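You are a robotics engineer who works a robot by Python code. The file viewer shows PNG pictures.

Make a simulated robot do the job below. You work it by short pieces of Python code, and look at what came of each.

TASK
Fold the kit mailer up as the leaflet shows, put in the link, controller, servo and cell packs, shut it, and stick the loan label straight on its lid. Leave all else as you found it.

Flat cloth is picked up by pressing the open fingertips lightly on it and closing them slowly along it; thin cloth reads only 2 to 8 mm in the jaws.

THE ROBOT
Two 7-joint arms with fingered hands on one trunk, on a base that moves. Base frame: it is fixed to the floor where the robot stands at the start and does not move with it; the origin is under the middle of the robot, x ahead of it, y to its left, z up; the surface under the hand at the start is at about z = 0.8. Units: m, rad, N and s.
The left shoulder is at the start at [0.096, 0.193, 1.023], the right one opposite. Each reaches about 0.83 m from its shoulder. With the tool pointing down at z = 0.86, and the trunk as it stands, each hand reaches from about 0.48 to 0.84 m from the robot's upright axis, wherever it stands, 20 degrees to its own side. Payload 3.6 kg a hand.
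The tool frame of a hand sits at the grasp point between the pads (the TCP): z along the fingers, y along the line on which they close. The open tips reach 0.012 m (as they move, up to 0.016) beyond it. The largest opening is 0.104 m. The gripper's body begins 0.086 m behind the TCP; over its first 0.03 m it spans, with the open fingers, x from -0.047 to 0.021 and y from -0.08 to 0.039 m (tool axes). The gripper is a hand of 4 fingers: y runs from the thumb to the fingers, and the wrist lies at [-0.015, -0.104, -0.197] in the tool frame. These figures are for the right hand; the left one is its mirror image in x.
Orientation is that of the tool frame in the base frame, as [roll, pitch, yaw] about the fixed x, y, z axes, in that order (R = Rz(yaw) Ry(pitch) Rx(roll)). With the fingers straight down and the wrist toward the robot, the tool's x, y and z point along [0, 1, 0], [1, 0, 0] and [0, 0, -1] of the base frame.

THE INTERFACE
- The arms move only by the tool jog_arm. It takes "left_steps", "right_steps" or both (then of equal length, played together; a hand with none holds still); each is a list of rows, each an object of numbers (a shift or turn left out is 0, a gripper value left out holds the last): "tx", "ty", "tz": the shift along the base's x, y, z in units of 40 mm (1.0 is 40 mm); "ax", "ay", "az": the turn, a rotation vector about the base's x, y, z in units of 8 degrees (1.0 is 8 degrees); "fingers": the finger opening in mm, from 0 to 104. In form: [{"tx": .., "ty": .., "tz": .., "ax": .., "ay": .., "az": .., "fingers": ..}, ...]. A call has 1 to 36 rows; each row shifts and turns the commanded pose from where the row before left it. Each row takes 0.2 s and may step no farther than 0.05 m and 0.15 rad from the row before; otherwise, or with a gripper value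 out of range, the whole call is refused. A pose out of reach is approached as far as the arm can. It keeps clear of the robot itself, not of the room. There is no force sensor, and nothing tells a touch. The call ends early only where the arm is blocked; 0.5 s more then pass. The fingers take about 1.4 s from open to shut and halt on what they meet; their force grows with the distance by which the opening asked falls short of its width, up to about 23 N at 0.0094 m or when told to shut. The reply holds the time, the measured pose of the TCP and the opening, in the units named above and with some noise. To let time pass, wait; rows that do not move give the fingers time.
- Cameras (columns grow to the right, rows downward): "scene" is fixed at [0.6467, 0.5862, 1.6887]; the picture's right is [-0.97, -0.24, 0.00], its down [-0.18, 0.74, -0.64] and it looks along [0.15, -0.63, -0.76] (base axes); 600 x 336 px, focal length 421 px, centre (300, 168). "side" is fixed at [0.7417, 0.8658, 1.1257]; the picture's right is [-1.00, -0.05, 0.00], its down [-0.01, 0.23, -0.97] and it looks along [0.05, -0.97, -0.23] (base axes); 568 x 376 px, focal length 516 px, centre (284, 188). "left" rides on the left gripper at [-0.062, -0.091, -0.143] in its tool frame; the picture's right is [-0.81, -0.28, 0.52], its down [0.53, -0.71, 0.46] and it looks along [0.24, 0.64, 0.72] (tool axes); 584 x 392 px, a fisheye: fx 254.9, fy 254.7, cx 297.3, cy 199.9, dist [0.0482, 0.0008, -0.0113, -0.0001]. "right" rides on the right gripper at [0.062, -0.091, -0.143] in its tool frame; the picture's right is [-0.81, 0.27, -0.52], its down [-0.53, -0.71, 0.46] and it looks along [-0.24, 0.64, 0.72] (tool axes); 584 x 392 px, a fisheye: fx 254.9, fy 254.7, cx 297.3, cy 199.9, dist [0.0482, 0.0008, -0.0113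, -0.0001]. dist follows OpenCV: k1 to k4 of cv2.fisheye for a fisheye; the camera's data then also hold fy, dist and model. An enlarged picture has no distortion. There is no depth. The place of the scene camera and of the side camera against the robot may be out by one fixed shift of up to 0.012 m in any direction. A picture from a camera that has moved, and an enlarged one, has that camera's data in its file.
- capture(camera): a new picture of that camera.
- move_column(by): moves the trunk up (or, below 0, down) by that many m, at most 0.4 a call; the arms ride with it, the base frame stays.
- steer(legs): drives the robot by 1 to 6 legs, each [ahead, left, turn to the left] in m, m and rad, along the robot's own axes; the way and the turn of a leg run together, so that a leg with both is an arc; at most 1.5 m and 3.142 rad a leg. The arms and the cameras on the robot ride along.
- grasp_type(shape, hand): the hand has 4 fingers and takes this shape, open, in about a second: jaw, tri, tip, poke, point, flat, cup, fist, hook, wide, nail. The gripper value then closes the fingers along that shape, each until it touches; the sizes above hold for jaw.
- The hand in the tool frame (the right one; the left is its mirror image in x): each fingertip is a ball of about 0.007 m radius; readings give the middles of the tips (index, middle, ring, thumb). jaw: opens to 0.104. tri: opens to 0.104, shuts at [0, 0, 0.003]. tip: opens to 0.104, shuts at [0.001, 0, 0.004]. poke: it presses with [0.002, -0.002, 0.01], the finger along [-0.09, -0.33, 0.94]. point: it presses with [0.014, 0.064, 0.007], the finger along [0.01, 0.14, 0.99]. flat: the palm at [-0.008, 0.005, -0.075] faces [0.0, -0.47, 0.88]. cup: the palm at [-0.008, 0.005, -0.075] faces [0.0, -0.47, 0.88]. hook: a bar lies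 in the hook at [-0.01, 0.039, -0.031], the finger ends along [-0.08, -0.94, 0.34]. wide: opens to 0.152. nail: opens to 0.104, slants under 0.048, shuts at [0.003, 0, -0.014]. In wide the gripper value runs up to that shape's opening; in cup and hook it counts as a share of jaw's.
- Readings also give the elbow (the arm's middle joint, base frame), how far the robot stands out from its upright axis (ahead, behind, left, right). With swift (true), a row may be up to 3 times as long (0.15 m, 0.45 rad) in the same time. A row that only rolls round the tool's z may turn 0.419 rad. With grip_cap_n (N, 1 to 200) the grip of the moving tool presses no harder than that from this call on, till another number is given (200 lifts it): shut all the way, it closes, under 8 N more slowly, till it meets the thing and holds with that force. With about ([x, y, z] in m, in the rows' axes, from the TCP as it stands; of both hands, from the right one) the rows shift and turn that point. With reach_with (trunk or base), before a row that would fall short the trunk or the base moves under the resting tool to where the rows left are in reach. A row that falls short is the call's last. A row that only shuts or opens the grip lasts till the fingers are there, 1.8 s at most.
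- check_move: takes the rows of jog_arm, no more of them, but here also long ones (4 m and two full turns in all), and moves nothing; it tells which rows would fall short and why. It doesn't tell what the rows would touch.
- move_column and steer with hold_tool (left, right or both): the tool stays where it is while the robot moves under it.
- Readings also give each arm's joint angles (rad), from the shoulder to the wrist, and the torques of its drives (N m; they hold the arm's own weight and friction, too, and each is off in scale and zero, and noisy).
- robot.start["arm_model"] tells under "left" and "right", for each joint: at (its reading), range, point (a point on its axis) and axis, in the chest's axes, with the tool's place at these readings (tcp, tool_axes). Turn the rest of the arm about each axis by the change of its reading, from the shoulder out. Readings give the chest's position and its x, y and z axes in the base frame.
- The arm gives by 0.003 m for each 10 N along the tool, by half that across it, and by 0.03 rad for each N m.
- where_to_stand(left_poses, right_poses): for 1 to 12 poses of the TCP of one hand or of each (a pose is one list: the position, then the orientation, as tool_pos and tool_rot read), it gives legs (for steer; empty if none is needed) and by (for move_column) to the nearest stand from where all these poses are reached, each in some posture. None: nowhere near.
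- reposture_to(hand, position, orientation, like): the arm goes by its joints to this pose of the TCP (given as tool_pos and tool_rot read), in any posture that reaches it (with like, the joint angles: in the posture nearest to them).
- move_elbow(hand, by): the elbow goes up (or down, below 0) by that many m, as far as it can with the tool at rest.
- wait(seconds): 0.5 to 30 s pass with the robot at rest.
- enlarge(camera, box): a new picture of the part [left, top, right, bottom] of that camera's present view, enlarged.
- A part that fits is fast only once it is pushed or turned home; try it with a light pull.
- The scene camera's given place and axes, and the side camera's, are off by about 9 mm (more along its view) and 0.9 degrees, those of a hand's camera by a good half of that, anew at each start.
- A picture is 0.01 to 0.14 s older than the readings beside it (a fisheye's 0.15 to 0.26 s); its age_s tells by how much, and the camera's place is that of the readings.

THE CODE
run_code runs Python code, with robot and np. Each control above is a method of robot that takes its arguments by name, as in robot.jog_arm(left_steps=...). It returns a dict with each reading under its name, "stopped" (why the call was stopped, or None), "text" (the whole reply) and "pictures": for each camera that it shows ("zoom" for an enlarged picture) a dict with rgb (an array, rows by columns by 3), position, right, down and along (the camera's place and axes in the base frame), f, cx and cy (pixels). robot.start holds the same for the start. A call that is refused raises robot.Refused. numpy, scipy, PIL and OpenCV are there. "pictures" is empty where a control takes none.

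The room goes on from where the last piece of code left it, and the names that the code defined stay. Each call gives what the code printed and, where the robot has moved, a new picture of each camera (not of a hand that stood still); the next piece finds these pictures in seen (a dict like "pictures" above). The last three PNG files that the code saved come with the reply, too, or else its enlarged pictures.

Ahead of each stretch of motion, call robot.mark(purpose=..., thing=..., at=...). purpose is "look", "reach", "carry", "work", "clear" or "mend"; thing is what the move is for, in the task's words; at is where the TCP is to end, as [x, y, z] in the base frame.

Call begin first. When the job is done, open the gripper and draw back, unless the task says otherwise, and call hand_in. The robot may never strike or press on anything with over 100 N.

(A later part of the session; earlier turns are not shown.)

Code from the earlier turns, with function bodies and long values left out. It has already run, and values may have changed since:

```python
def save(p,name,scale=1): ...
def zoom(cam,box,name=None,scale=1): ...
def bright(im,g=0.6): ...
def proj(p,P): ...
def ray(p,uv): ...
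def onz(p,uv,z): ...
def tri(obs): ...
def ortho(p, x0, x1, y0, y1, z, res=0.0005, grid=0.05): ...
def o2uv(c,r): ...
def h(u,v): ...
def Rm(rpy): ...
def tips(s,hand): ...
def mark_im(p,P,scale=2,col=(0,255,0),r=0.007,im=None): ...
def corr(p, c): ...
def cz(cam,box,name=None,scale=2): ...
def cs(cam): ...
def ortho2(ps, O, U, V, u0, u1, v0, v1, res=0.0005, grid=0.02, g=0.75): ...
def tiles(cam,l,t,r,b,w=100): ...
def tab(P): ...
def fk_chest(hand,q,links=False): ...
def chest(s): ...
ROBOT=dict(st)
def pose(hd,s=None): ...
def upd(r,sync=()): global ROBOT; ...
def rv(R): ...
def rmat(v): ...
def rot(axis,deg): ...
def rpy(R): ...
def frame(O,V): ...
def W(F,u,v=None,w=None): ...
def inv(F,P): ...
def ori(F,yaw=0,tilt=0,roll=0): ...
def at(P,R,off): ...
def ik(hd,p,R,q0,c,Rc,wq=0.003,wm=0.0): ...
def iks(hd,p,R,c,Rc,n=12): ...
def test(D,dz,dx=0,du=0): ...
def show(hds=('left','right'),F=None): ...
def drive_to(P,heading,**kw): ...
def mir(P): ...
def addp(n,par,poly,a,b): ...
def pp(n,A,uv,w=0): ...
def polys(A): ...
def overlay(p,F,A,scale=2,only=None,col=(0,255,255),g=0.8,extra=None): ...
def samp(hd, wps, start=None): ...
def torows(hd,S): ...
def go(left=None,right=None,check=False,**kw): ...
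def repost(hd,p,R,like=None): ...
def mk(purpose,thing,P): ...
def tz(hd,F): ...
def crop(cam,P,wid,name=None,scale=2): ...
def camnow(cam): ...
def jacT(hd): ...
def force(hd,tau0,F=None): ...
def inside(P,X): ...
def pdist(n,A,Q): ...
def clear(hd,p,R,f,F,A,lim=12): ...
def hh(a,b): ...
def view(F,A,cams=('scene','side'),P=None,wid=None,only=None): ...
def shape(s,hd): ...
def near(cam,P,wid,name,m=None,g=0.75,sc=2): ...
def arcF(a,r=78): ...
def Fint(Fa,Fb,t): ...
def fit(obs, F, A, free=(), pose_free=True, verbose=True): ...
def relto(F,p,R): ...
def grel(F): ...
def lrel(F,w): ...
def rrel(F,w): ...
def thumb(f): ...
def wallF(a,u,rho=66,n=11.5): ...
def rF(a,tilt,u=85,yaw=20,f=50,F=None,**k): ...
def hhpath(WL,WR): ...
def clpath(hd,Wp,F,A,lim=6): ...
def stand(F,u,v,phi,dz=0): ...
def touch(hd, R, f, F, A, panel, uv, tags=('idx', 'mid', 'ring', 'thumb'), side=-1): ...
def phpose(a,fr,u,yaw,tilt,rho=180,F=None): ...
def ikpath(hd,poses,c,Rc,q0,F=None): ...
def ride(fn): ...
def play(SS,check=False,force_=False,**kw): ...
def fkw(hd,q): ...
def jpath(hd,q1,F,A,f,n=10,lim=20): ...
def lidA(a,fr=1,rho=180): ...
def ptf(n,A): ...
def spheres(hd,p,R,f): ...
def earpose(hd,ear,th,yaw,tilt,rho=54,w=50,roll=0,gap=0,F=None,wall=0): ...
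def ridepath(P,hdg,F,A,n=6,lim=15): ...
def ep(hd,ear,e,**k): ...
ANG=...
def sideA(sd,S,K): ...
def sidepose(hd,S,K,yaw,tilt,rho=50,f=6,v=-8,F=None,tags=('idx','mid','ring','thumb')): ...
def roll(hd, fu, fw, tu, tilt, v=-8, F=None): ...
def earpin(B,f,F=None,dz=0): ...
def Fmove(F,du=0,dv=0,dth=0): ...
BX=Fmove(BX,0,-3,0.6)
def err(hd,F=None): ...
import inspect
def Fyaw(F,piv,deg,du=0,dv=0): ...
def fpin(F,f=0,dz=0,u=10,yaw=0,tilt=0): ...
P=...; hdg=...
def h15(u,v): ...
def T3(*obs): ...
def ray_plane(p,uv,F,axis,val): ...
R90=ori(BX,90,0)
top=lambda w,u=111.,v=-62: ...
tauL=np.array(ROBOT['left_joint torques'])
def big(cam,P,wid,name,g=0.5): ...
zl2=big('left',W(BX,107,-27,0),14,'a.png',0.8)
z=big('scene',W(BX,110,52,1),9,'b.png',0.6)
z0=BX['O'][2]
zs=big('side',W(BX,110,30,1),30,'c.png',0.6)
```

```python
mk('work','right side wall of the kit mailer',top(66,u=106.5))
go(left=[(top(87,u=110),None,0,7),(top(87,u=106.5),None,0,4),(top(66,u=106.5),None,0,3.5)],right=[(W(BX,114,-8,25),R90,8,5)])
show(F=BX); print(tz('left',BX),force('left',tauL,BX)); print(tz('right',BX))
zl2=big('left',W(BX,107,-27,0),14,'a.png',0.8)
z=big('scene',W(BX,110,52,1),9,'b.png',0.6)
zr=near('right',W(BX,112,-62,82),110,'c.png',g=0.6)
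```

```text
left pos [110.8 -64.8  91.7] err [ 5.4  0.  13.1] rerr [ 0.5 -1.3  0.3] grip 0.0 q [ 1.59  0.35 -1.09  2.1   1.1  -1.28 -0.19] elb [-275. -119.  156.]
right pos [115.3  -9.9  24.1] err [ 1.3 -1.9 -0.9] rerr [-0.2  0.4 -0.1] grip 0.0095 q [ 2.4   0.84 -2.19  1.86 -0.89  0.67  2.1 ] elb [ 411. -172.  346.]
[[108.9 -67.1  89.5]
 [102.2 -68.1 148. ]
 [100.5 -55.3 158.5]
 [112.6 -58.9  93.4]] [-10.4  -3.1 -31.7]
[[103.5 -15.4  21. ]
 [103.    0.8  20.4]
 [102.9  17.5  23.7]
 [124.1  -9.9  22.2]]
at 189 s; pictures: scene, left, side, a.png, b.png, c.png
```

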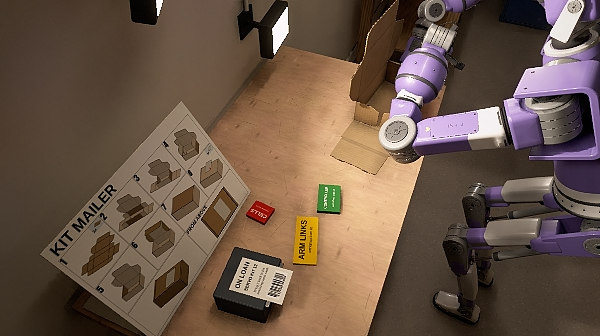

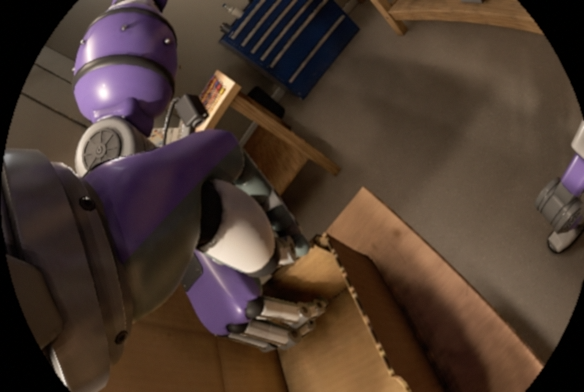

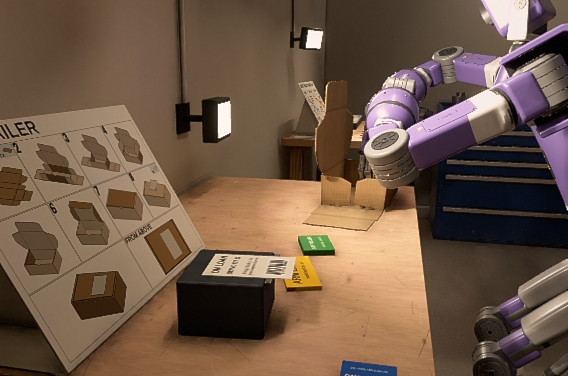

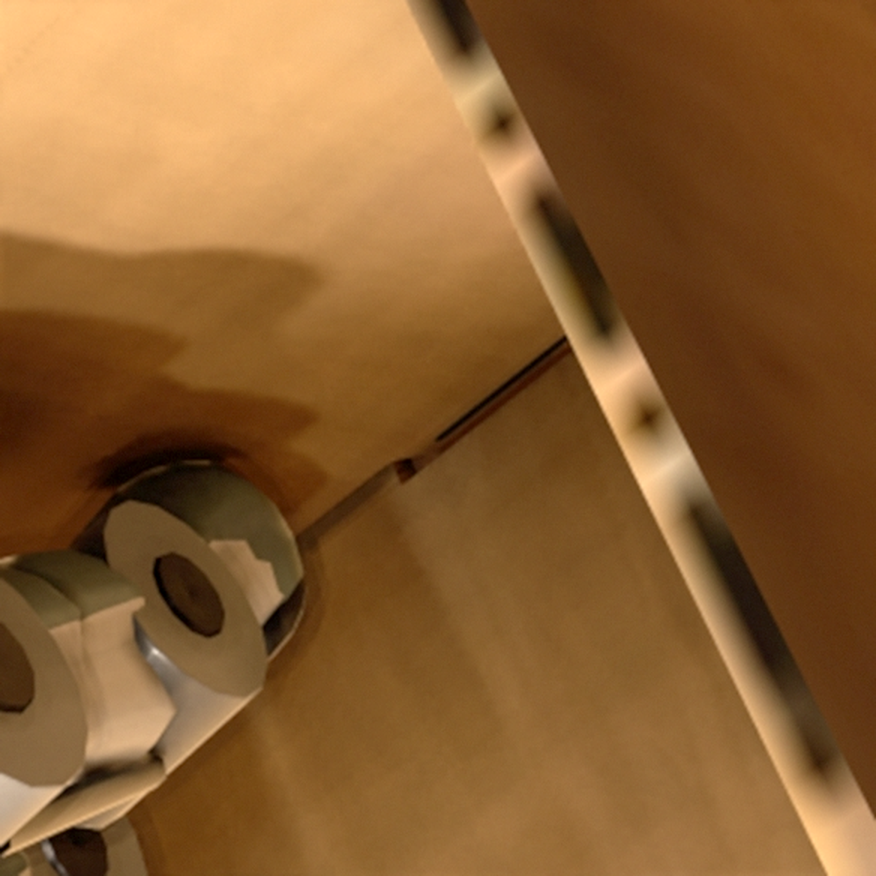

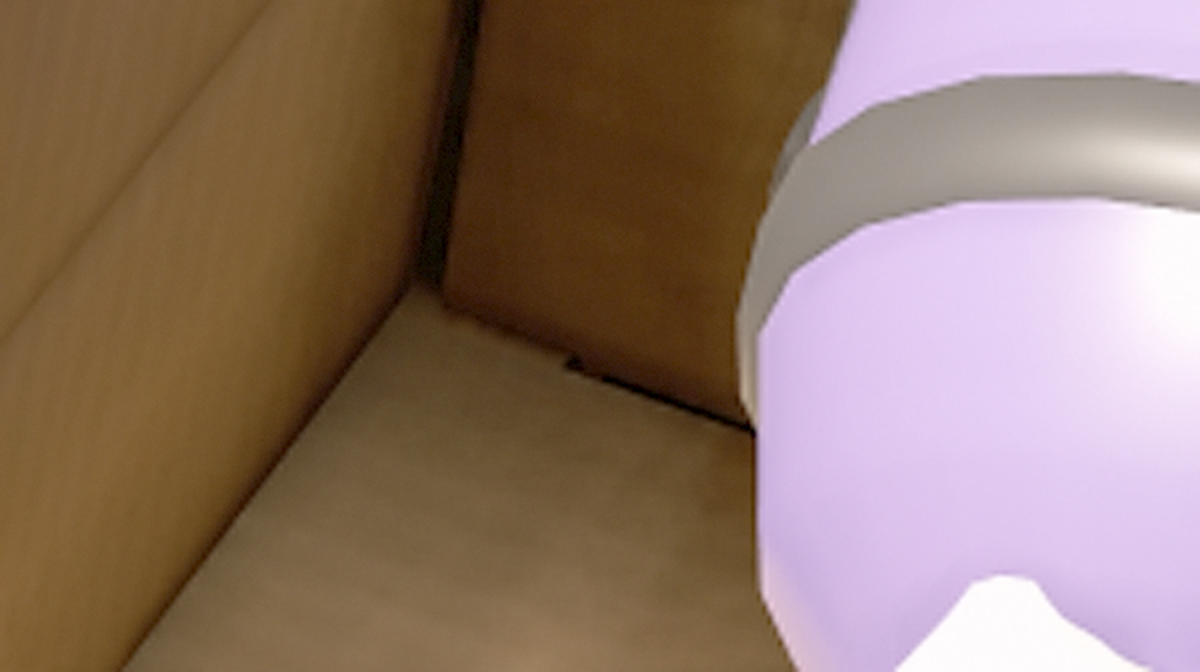

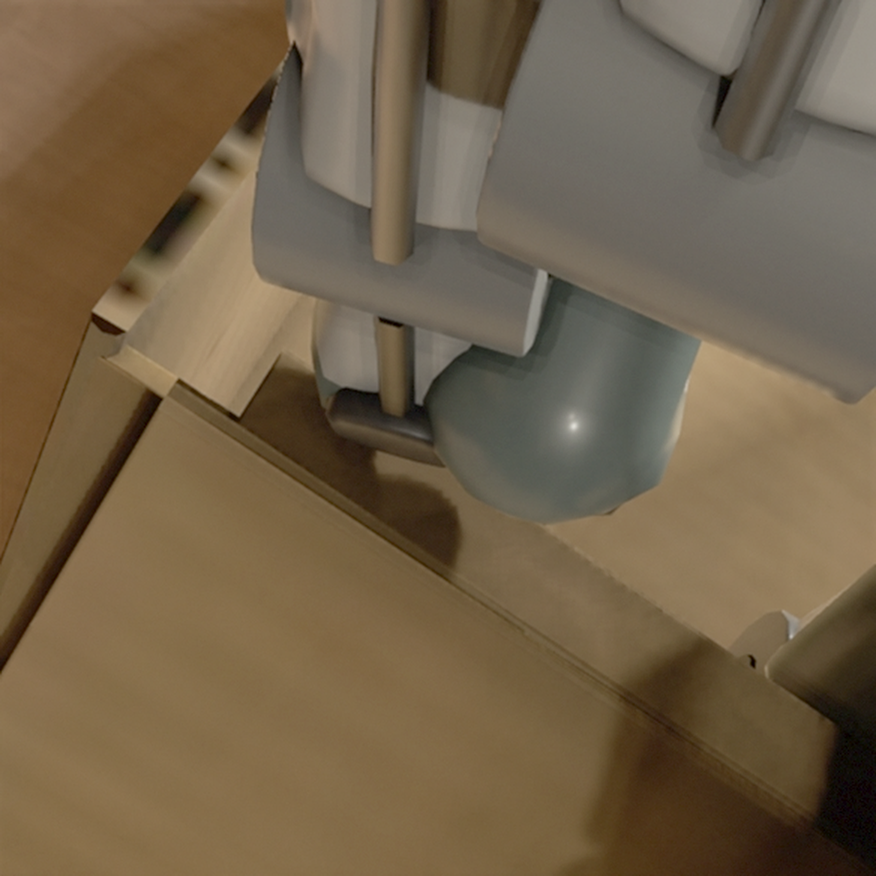

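```python
for nm,a,b in [('slot',(403,484),(564,366)),('wall bottom',(393,463),(572,353)),('barb',(438,439),(603,378))]:
    print(nm,inv(BX,onz(zl2,h15(*a),z0)).round(2),inv(BX,onz(z,h(*b),z0)).round(2))
zs=big('side',W(BX,110,30,1),30,'c.png',0.6)
def sub(z,y0,y1,x0,x1,name,k=7):
    a=z['rgb'][y0:y1,x0:x1].astype(float); a=np.clip(a/np.percentile(a,90),0,1)**0.7*230; save(a.astype(np.uint8),name,k)
sub(z,140,220,210,370,'a.png'); sub(zl2,250,350,220,380,'b.png')
```

```text
slot [106.09 -22.77   0.  ] [107.37  56.22   0.  ]
wall bottom [107.85 -22.67   0.  ] [109.79  56.39   0.  ]
barb [107.19 -27.06   0.  ] [107.7   51.95   0.  ]
at 189 s; pictures: c.png, a.png, b.png
```

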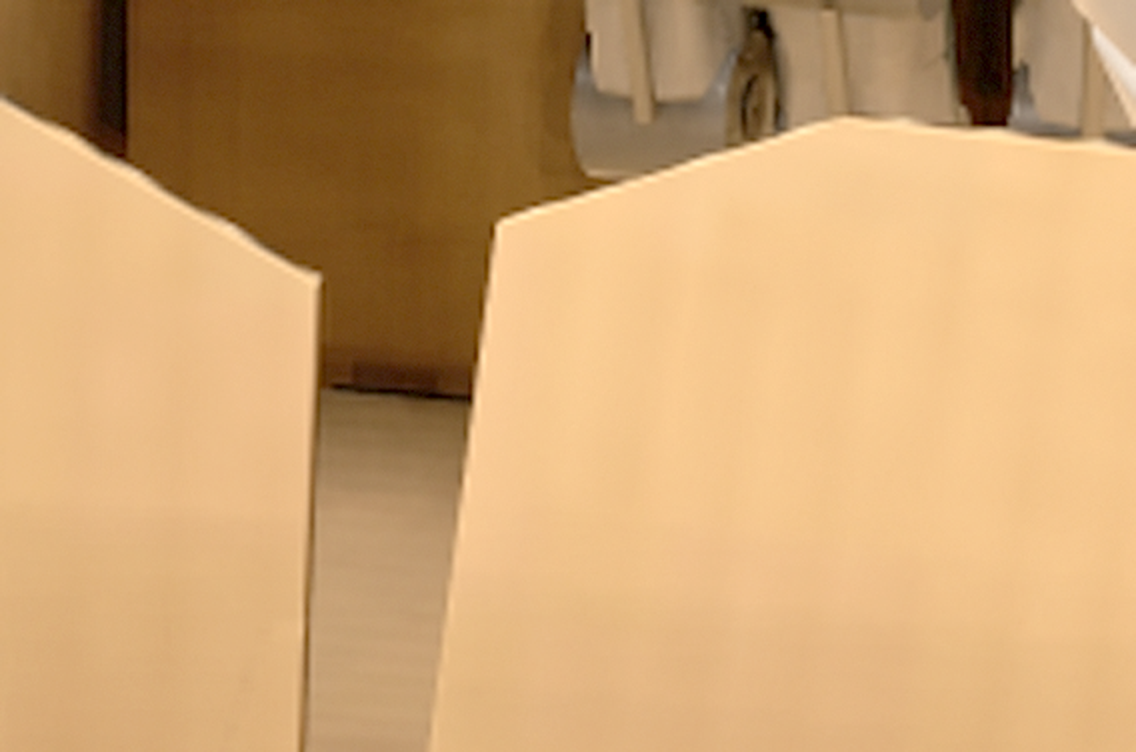

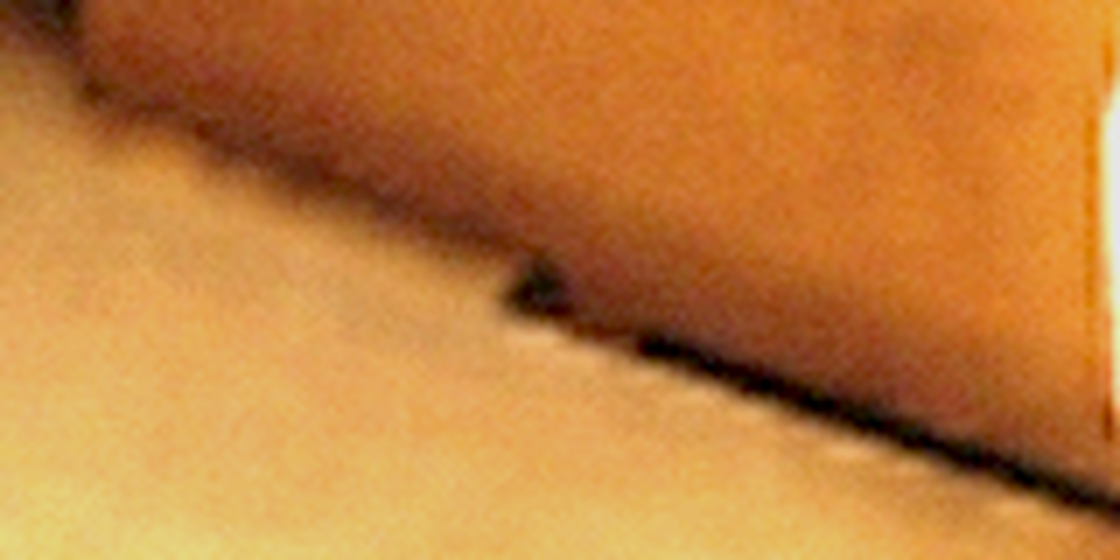

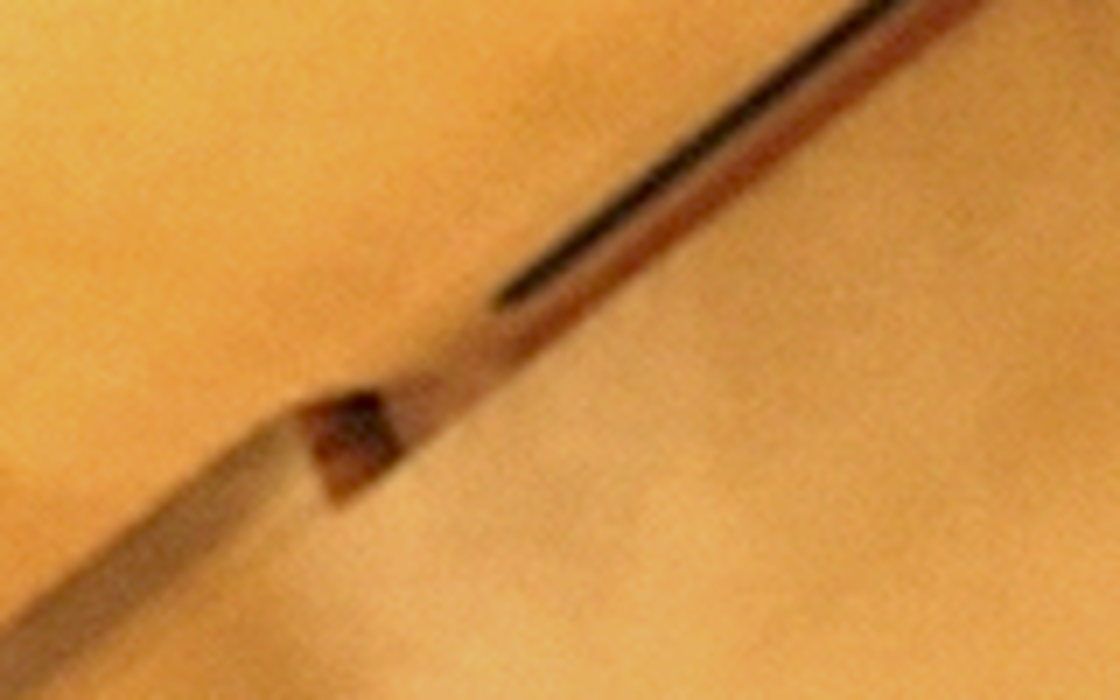

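```python
TOL=[0.016]
src=inspect.getsource(play).replace('>0.016','>TOL[0]'); exec(src)
TOL[0]=0.022
mk('work','right side wall of the kit mailer',top(63,u=107.5))
go(left=[(top(63,u=107.5),None,0,1.2)],right=[(None,None,8),(None,None,8),(None,None,8),(W(BX,113.5,-8,25),R90,22,5)])
show(F=BX); print(tz('left',BX),force('left',tauL,BX)); print(tz('right',BX))
zl2=big('left',W(BX,107,-27,0),14,'c.png',0.8)
z=crop('scene',W(BX,110,52,1),9)
sub(z,140,220,210,370,'a.png'); sub(zl2,250,350,220,380,'b.png')
```

```text
left pos [108.7 -64.7  78.6] err [2.3 0.1 3. ] rerr [ 0.1 -0.6  0.2] grip 0.0009 q [ 1.57  0.36 -1.1   2.09  1.09 -1.27 -0.2 ] elb [-276. -123.  154.]
right pos [111.9  -8.7  23.2] err [-1.6 -0.7 -1.8] rerr [-0.2  0.4 -0.2] grip 0.0205 q [ 2.4   0.84 -2.19  1.86 -0.89  0.66  2.1 ] elb [ 411. -172.  346.]
[[ 96.  -69.3  80.3]
 [102.2 -68.6 136.3]
 [100.  -54.5 147.7]
 [118.8 -60.6  86.4]] [ -2.6  -1.2 -12.1]
[[ 95.1 -14.9  20.2]
 [ 93.6   2.5  18.9]
 [ 94.2  18.9  23.2]
 [129.6  -8.6  19.9]]
at 191 s; pictures: scene, right, left, side, c.png, a.png, b.png
```

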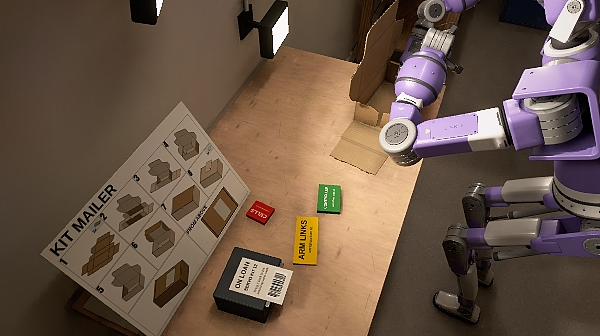

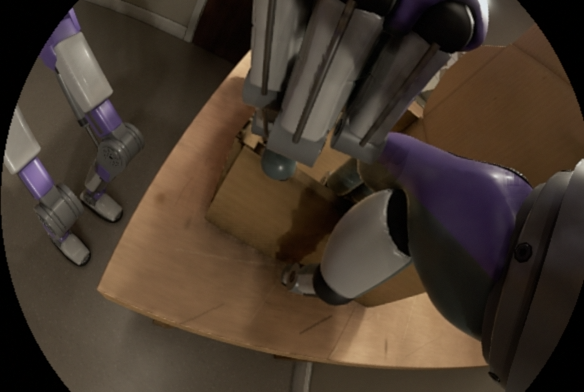

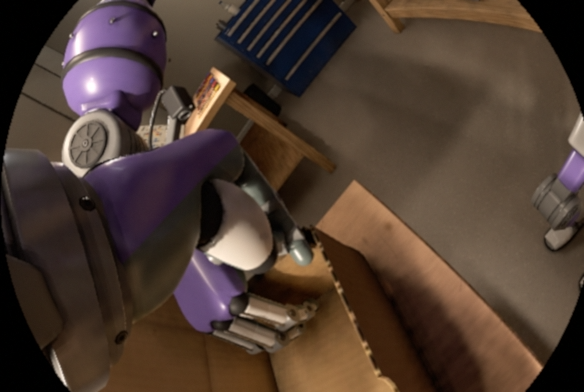

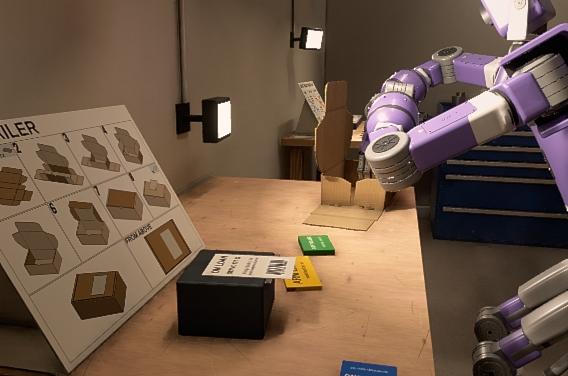

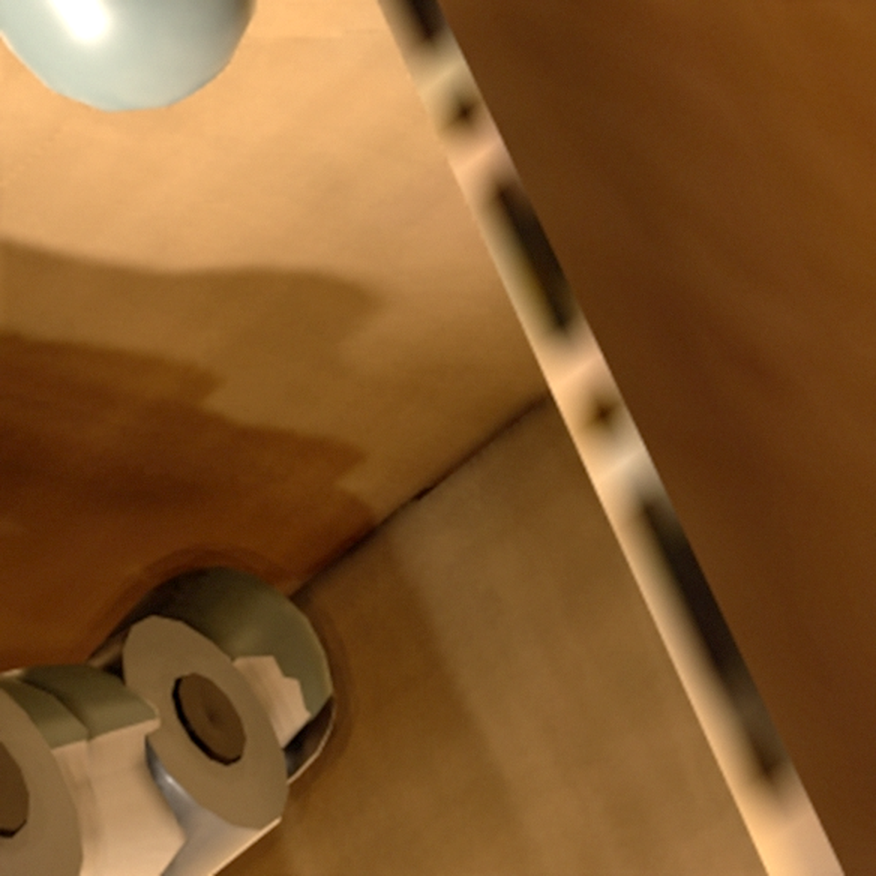

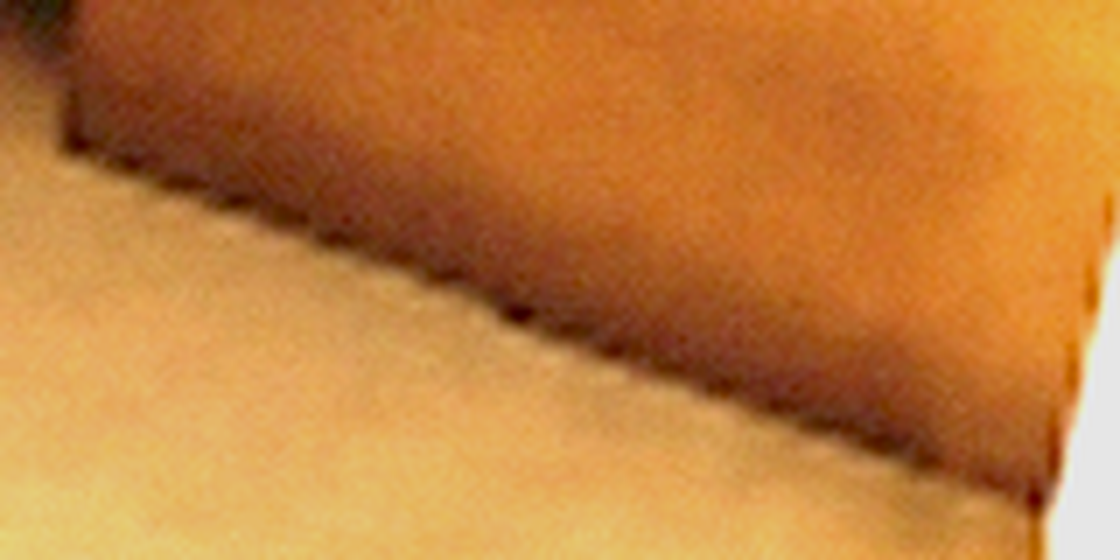

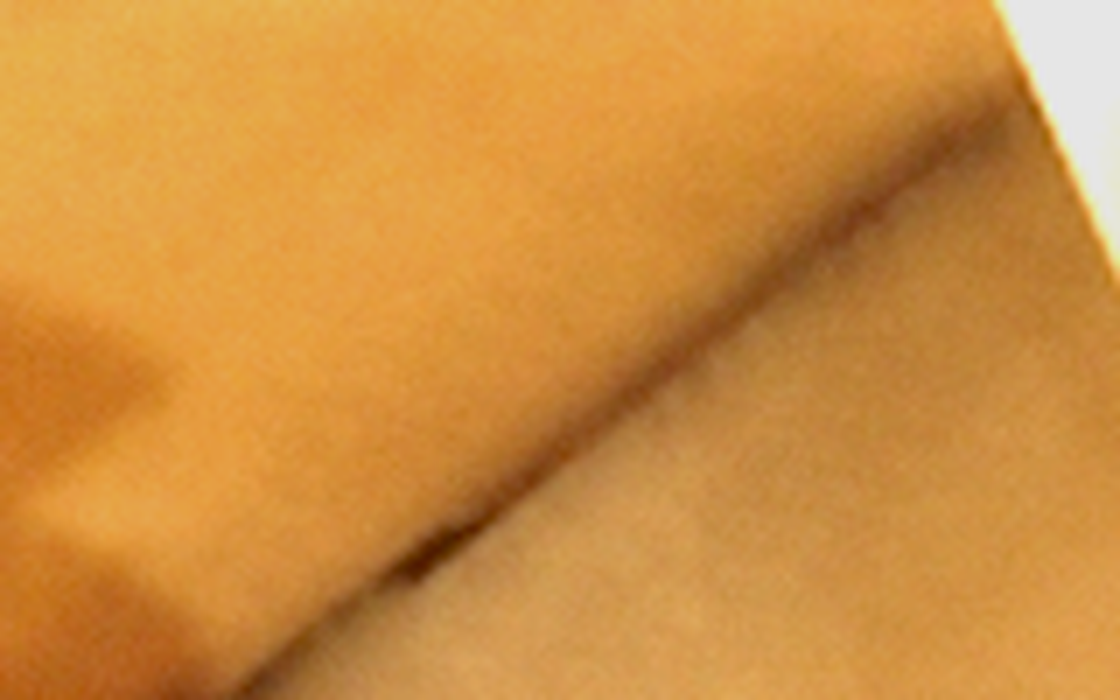

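```python
TOL[0]=0.016
mk('clear','right side wall of the kit mailer',W(BX,70,-85,125))
go(left=[(top(100,u=105),None,0,13),(W(BX,70,-85,125),None,20,30)])
show(F=BX); print(tz('left',BX))
zl2=big('left',W(BX,107,-27,0),14,'c.png',0.8)
z=crop('scene',W(BX,110,52,1),9)
sub(z,140,220,210,370,'a.png'); zr=near('right',W(BX,112,-62,82),110,'b.png',g=0.6)
```

```text
left pos [ 70.5 -84.5 122.3] err [ 0.5  0.5 -2.7] rerr [-0.2  0.1  0.3] grip 0.0186 q [ 1.62  0.45 -1.01  2.24  1.21 -1.36 -0.13] elb [-304. -119.  173.]
right pos [112.1  -8.5  22.9] err [-1.4 -0.5 -2.1] rerr [-0.3  0.4 -0.2] grip 0.0223 q [ 2.4   0.84 -2.19  1.86 -0.89  0.66  2.1 ] elb [ 411. -172.  346.]
[[ 86.3 -85.2 119. ]
 [ 64.3 -85.9 169.7]
 [ 60.4 -71.2 181. ]
 [ 53.  -83.2 118.8]]
at 193 s; pictures: scene, left, side, c.png, a.png, b.png
```

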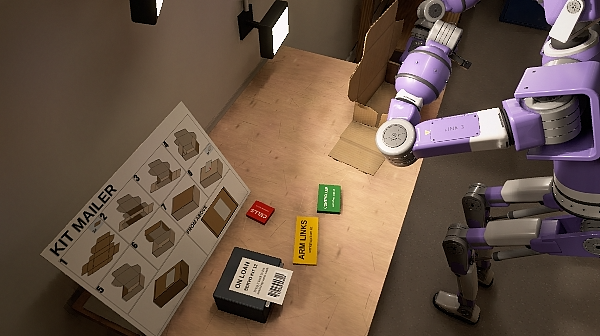

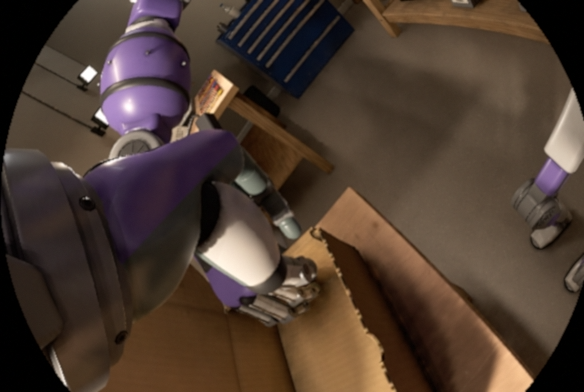

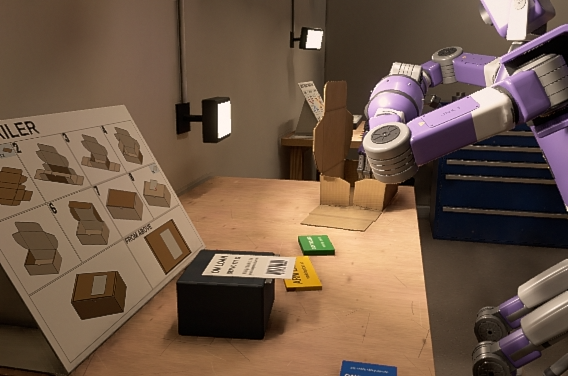

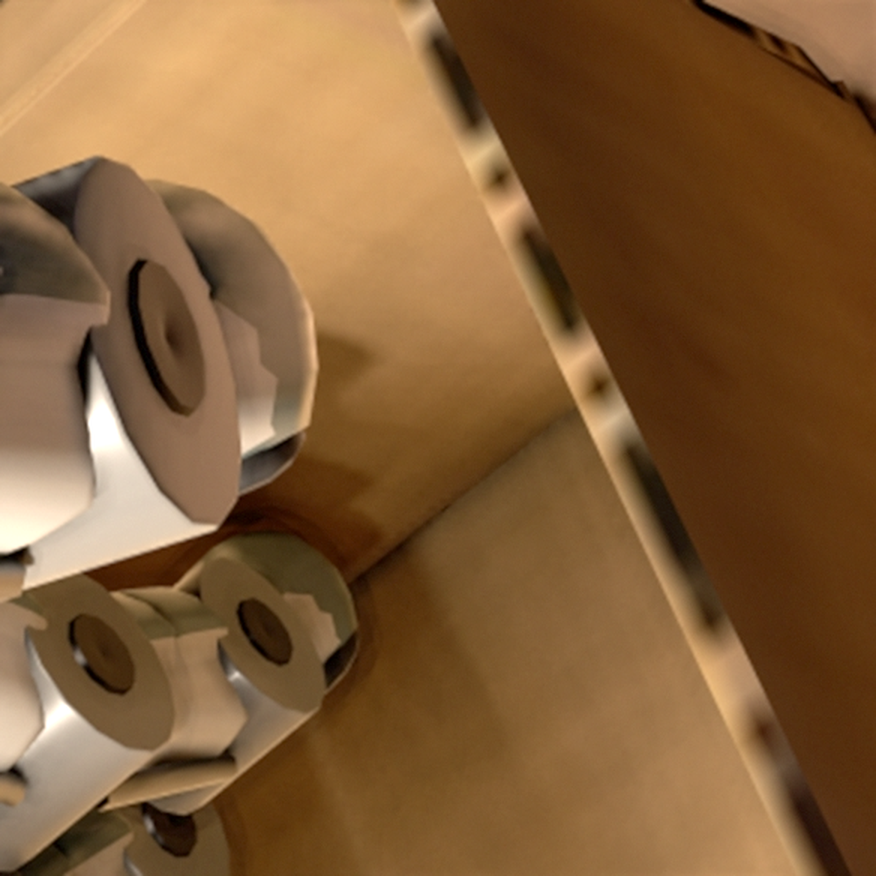

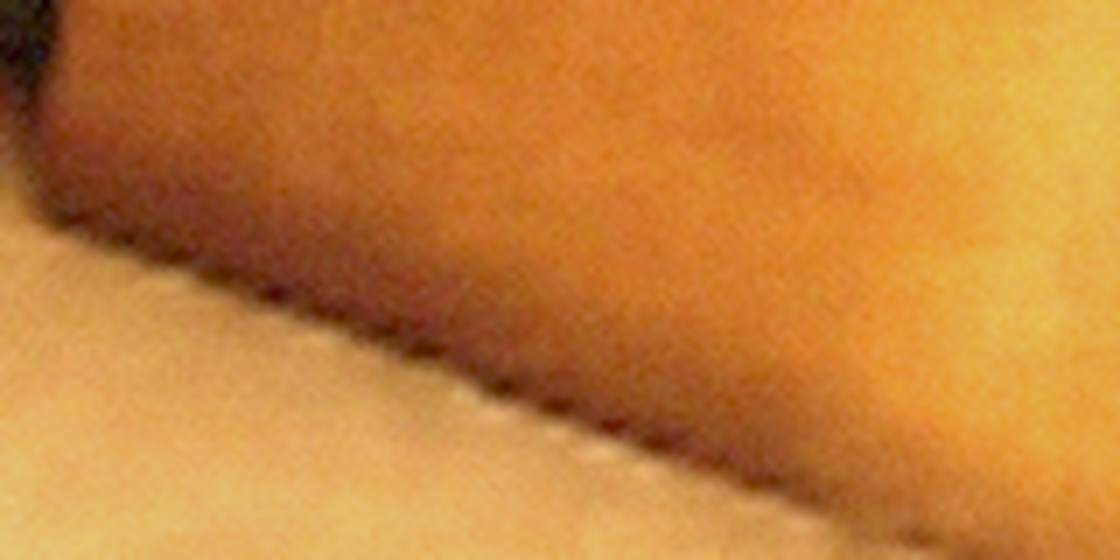

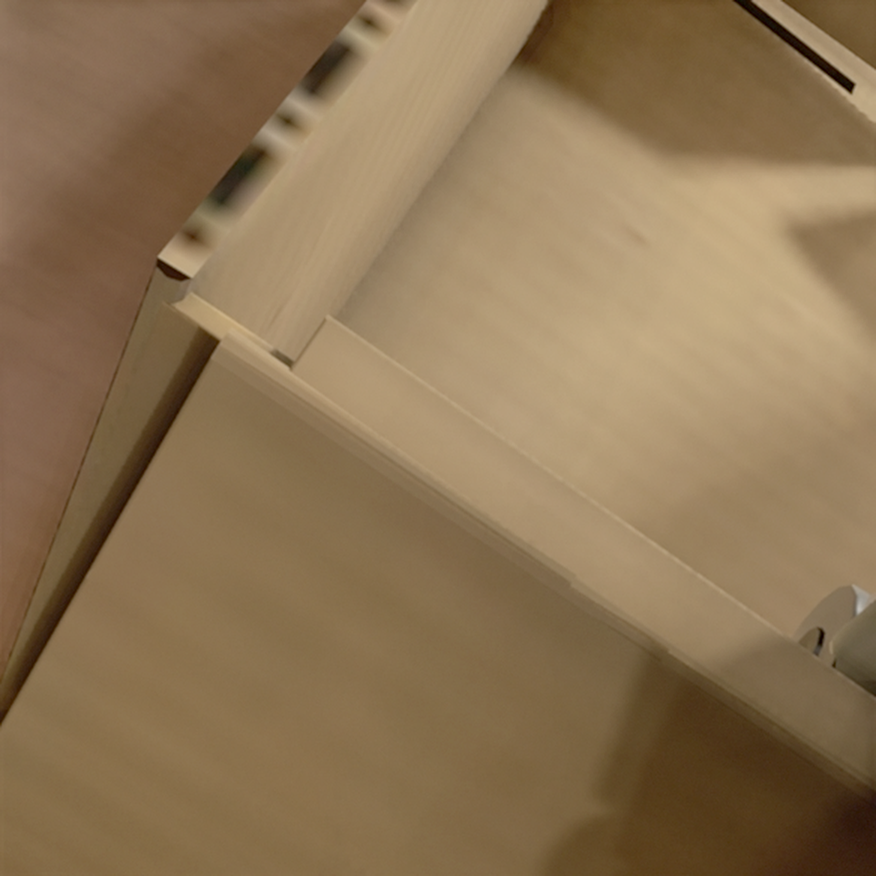

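```python
ANG.update(SR=90,TR=92,IR=88,B=85)
WR=[(W(BX,110,-8,30),None,40,7),(W(BX,110,-10,100),None,40,35),(W(BX,110,-20,150),None,40,30)]
WL=[(W(BX,-60,-110,135),ori(BX,-70,10,5),40,45),(W(BX,-190,-120,130),ori(BX,-50,20,0),60,45)]
hhpath(WL,WR); clpath('left',WL,BX,ANG,8); clpath('right',WR,BX,ANG,4)
mk('clear','right side wall of the kit mailer',WR[-1][0])
go(left=WL,right=WR)
c,Rc,P,hdg=stand(BX,0,-565,0)
mk('reach','front wall of the kit mailer',W(BX,110,-115,150))
ride(lambda:drive_to(P,hdg))
show(F=BX); print(ROBOT['robot x, y, heading'])
z=near('scene',W(BX,-40,0,30),130,'a.png')
zs=near('side',W(BX,0,0,60),130,'b.png')
```

```text
rows 7 6 hands min ring/palm:54 at 0
7 rows: left hand would fall short: row 4, 5, 6, 7 (row 4: joint 4 at its end (1 is at the shoulder); short by 0.031 m and 0.105 rad; the last pose is in reach with the trunk moved by 0.1 m; with reach_with the robot looks for a place from which the rows are in reach)
Traceback (most recent call last):
  File "code107", line 6, in <module>
    go(left=WL,right=WR)
    ~~^^^^^^^^^^^^^^^^^^
  File "code17", line 38, in go
    return play({hd:samp(hd,w) for hd,w in(('left',left),('right',right)) if w},check,**kw)
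RuntimeError: would fall short; nothing moved
at 193 s; pictures: scene, side
```

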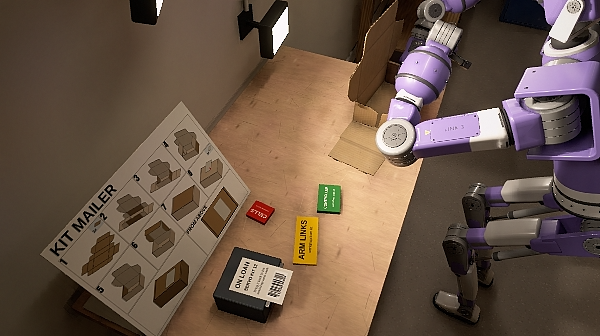

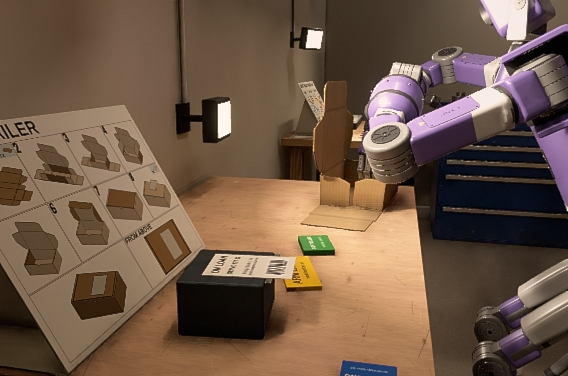

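```python
WL=[(W(BX,-40,-50,130),ori(BX,-90,8,5),40,40),(W(BX,-160,-20,130),ori(BX,-80,15,0),60,40)]
hhpath(WL,WR); clpath('left',WL,BX,ANG,8)
mk('clear','right side wall of the kit mailer',WR[-1][0])
go(left=WL,right=WR)
c,Rc,P,hdg=stand(BX,0,-565,0)
mk('reach','front wall of the kit mailer',W(BX,110,-115,150))
ride(lambda:drive_to(P,hdg))
show(F=BX); print(ROBOT['robot x, y, heading'])
z=near('scene',W(BX,-40,0,30),130,'a.png')
zs=near('side',W(BX,0,0,60),130,'b.png')
```

```text
rows 7 6 hands min ring/palm:43 at 0
left pos [-160.2 -121.2  127.4] err [ 0.9 -0.1 -2.7] rerr [ 0.4 -0.1 -0.1] grip 0.0611 q [ 1.27  1.1  -0.55  2.02  1.91 -1.19 -0.72] elb [-464. -364.  201.]
right pos [ 105.5 -119.4  147.4] err [-1.4 -0.1 -3.3] rerr [-0.3  0.5 -0.2] grip 0.0396 q [ 2.63  0.91 -2.06  1.94 -0.84  0.9   2.28] elb [ 423. -293.  390.]
[0.0719, -0.291, -0.314]
at 197 s; pictures: scene, right, left, side, a.png, b.png
```

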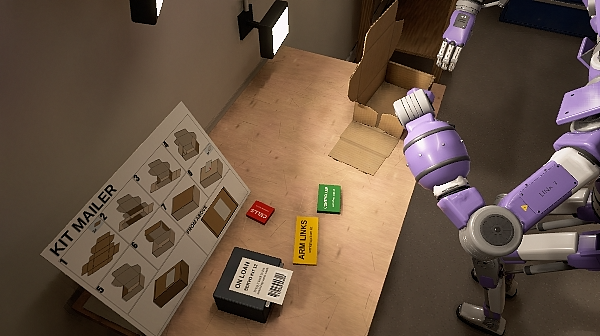

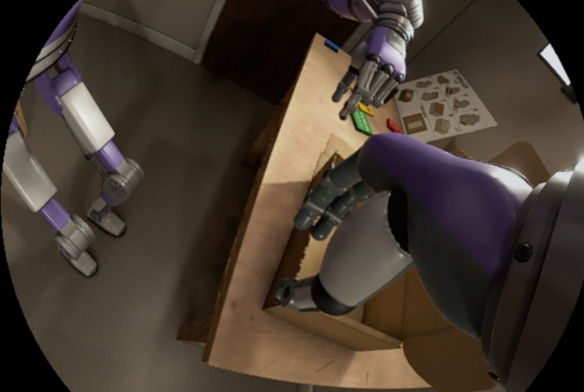

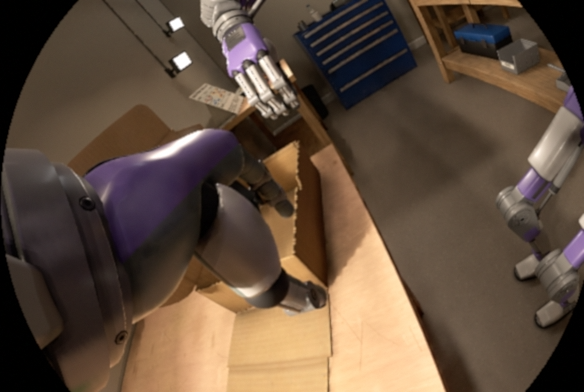

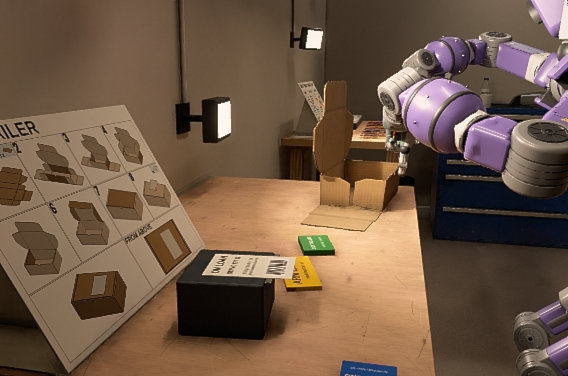

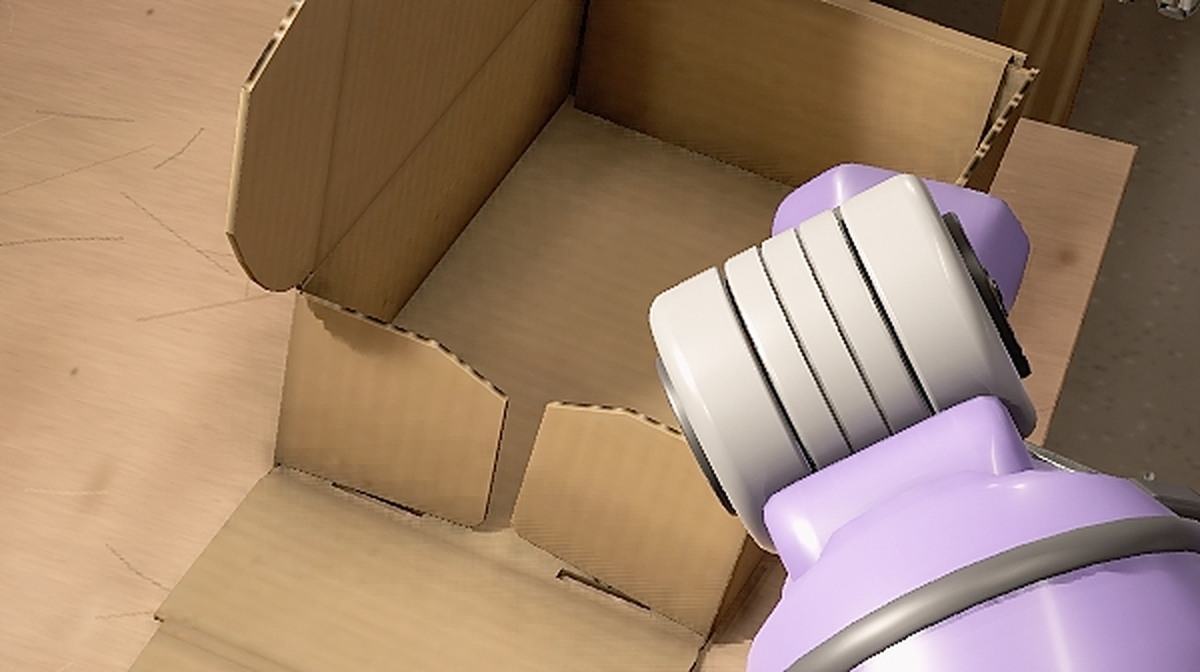

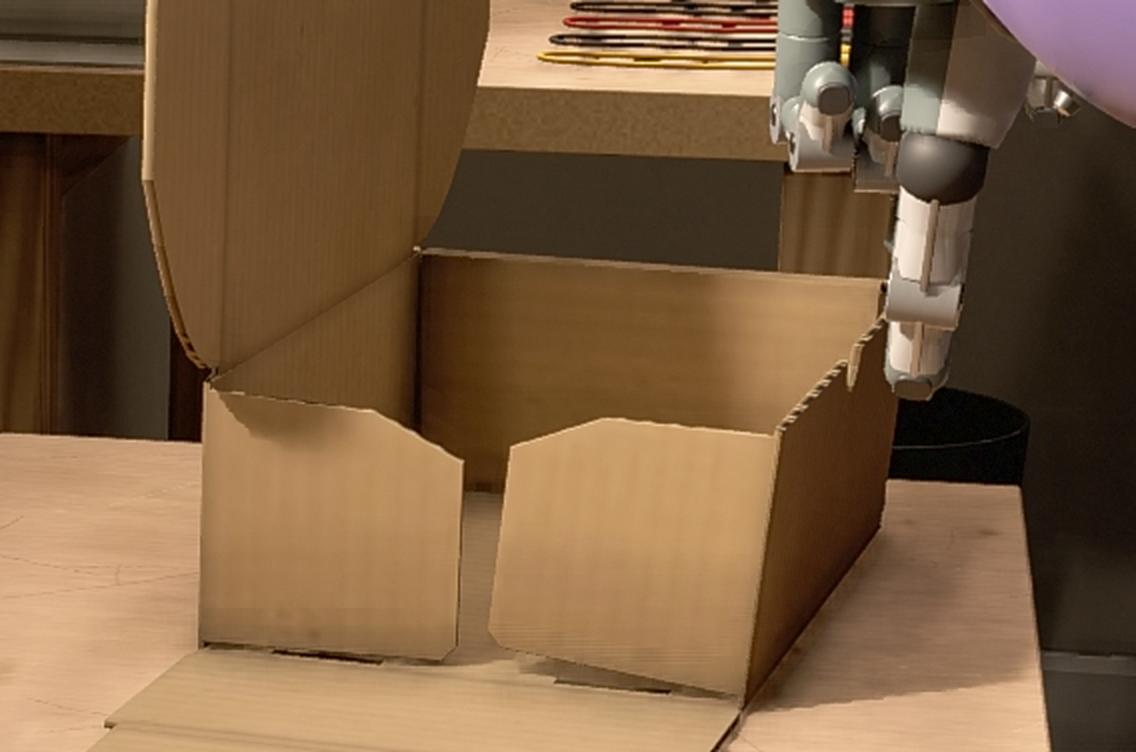

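```python
obs=[(z,'SL',(-118,77),(275,465)),(z,'SL',(-197,77),(155,617)),(z,'SL',(-118,-77),(706,640)),(z,'F',(116,-155),(1035,70)),
(zs,'SL',(-118,77),(201,646)),(zs,'SL',(-197,77),(105,723)),(zs,'SL',(-118,-77),(741,705)),(zs,'F',(-116,-155),(778,432)),
(zs,'eBL',(-188,136),(463,461)),(z,'eBL',(-188,136),(507,398)),(zs,'eFL',(-188,-137),(511,446)),(z,'eFL',(-188,-137),(548,404)),
(zs,'dL',(-176,220),(152,180)),(z,'dL',(-176,220),(233,233)),(z,'SR',(197,-77),(1026,55))]
G,A2=fit(obs,BX,ANG,['F','B','eBL','eFL','lid'])
BX=G; ANG.update({k:float(A2[k]) for k in ['F','B','eBL','eFL','lid']})
save(overlay(z,BX,ANG),'a.png')
c,Rc=chest(ROBOT); qR=np.array(ROBOT['right_joint angles'])
pR=W(BX,12,-84,140); RR=ori(BX,0,0)
q1,e,el=ik('right',pR,RR,[1.9,0.55,-1.5,2.13,0.8,-1.55,1.5],c,Rc,0.002,0.003); print(q1.round(2),e,inv(BX,el).round())
jpath('right',q1,BX,ANG,40,10,25)
BY=Fyaw(BX,(12,-78),35)
ikpath('right',[fpin(BX,u=12)[:2],fpin(Fyaw(BX,(12,-78),18),u=12)[:2],fpin(BY,u=12)[:2]],c,Rc,q1)
```

```text
fit [-5.4 -0.9 -0.2 85.9 90.2 96.3 93.7 -0.1] res mm [-1.1  0.9  1.1 -1.6 -1.3  1.8  0.9 -1.6 -0.8  0.7  1.3 -1.2 -0.1  0.3
 -0.5 -1.2 -0.2  0.4 -0.  -0.2  0.7  0.3  0.4  0.6 -0.1  0.1  0.   0.1
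 -0.3  0.1] table [-181.3  138.5    2.5] -9.1
[ 2.2   0.47 -1.53  2.12  1.02 -1.64  1.62] 3.4066698469837546e-05 [ 316. -194.  326.]
[ 112. -117.  149.] 
[  39. -108.  183.] 
[-17. -94. 221.] 
[-54. -73. 257.] 
[-74. -47. 280.] 
[-80. -22. 286.] 
[-75.  -3. 273.] 
[-62.   3. 245.] 
[-43.  -9. 207.] 
[-18. -39. 169.] 
[ 12. -84. 140.] 
    0.0 [ 2.05  0.47 -1.68  2.09  0.79 -1.54  1.67] [ 315. -194.  277.]
    0.0 [ 2.01  0.58 -1.63  2.11  0.79 -1.33  1.33] [ 345. -209.  267.]
    0.0 [ 1.95  0.65 -1.56  2.08  0.89 -1.14  0.94] [ 366. -223.  256.]
at 197 s; pictures: a.png
```

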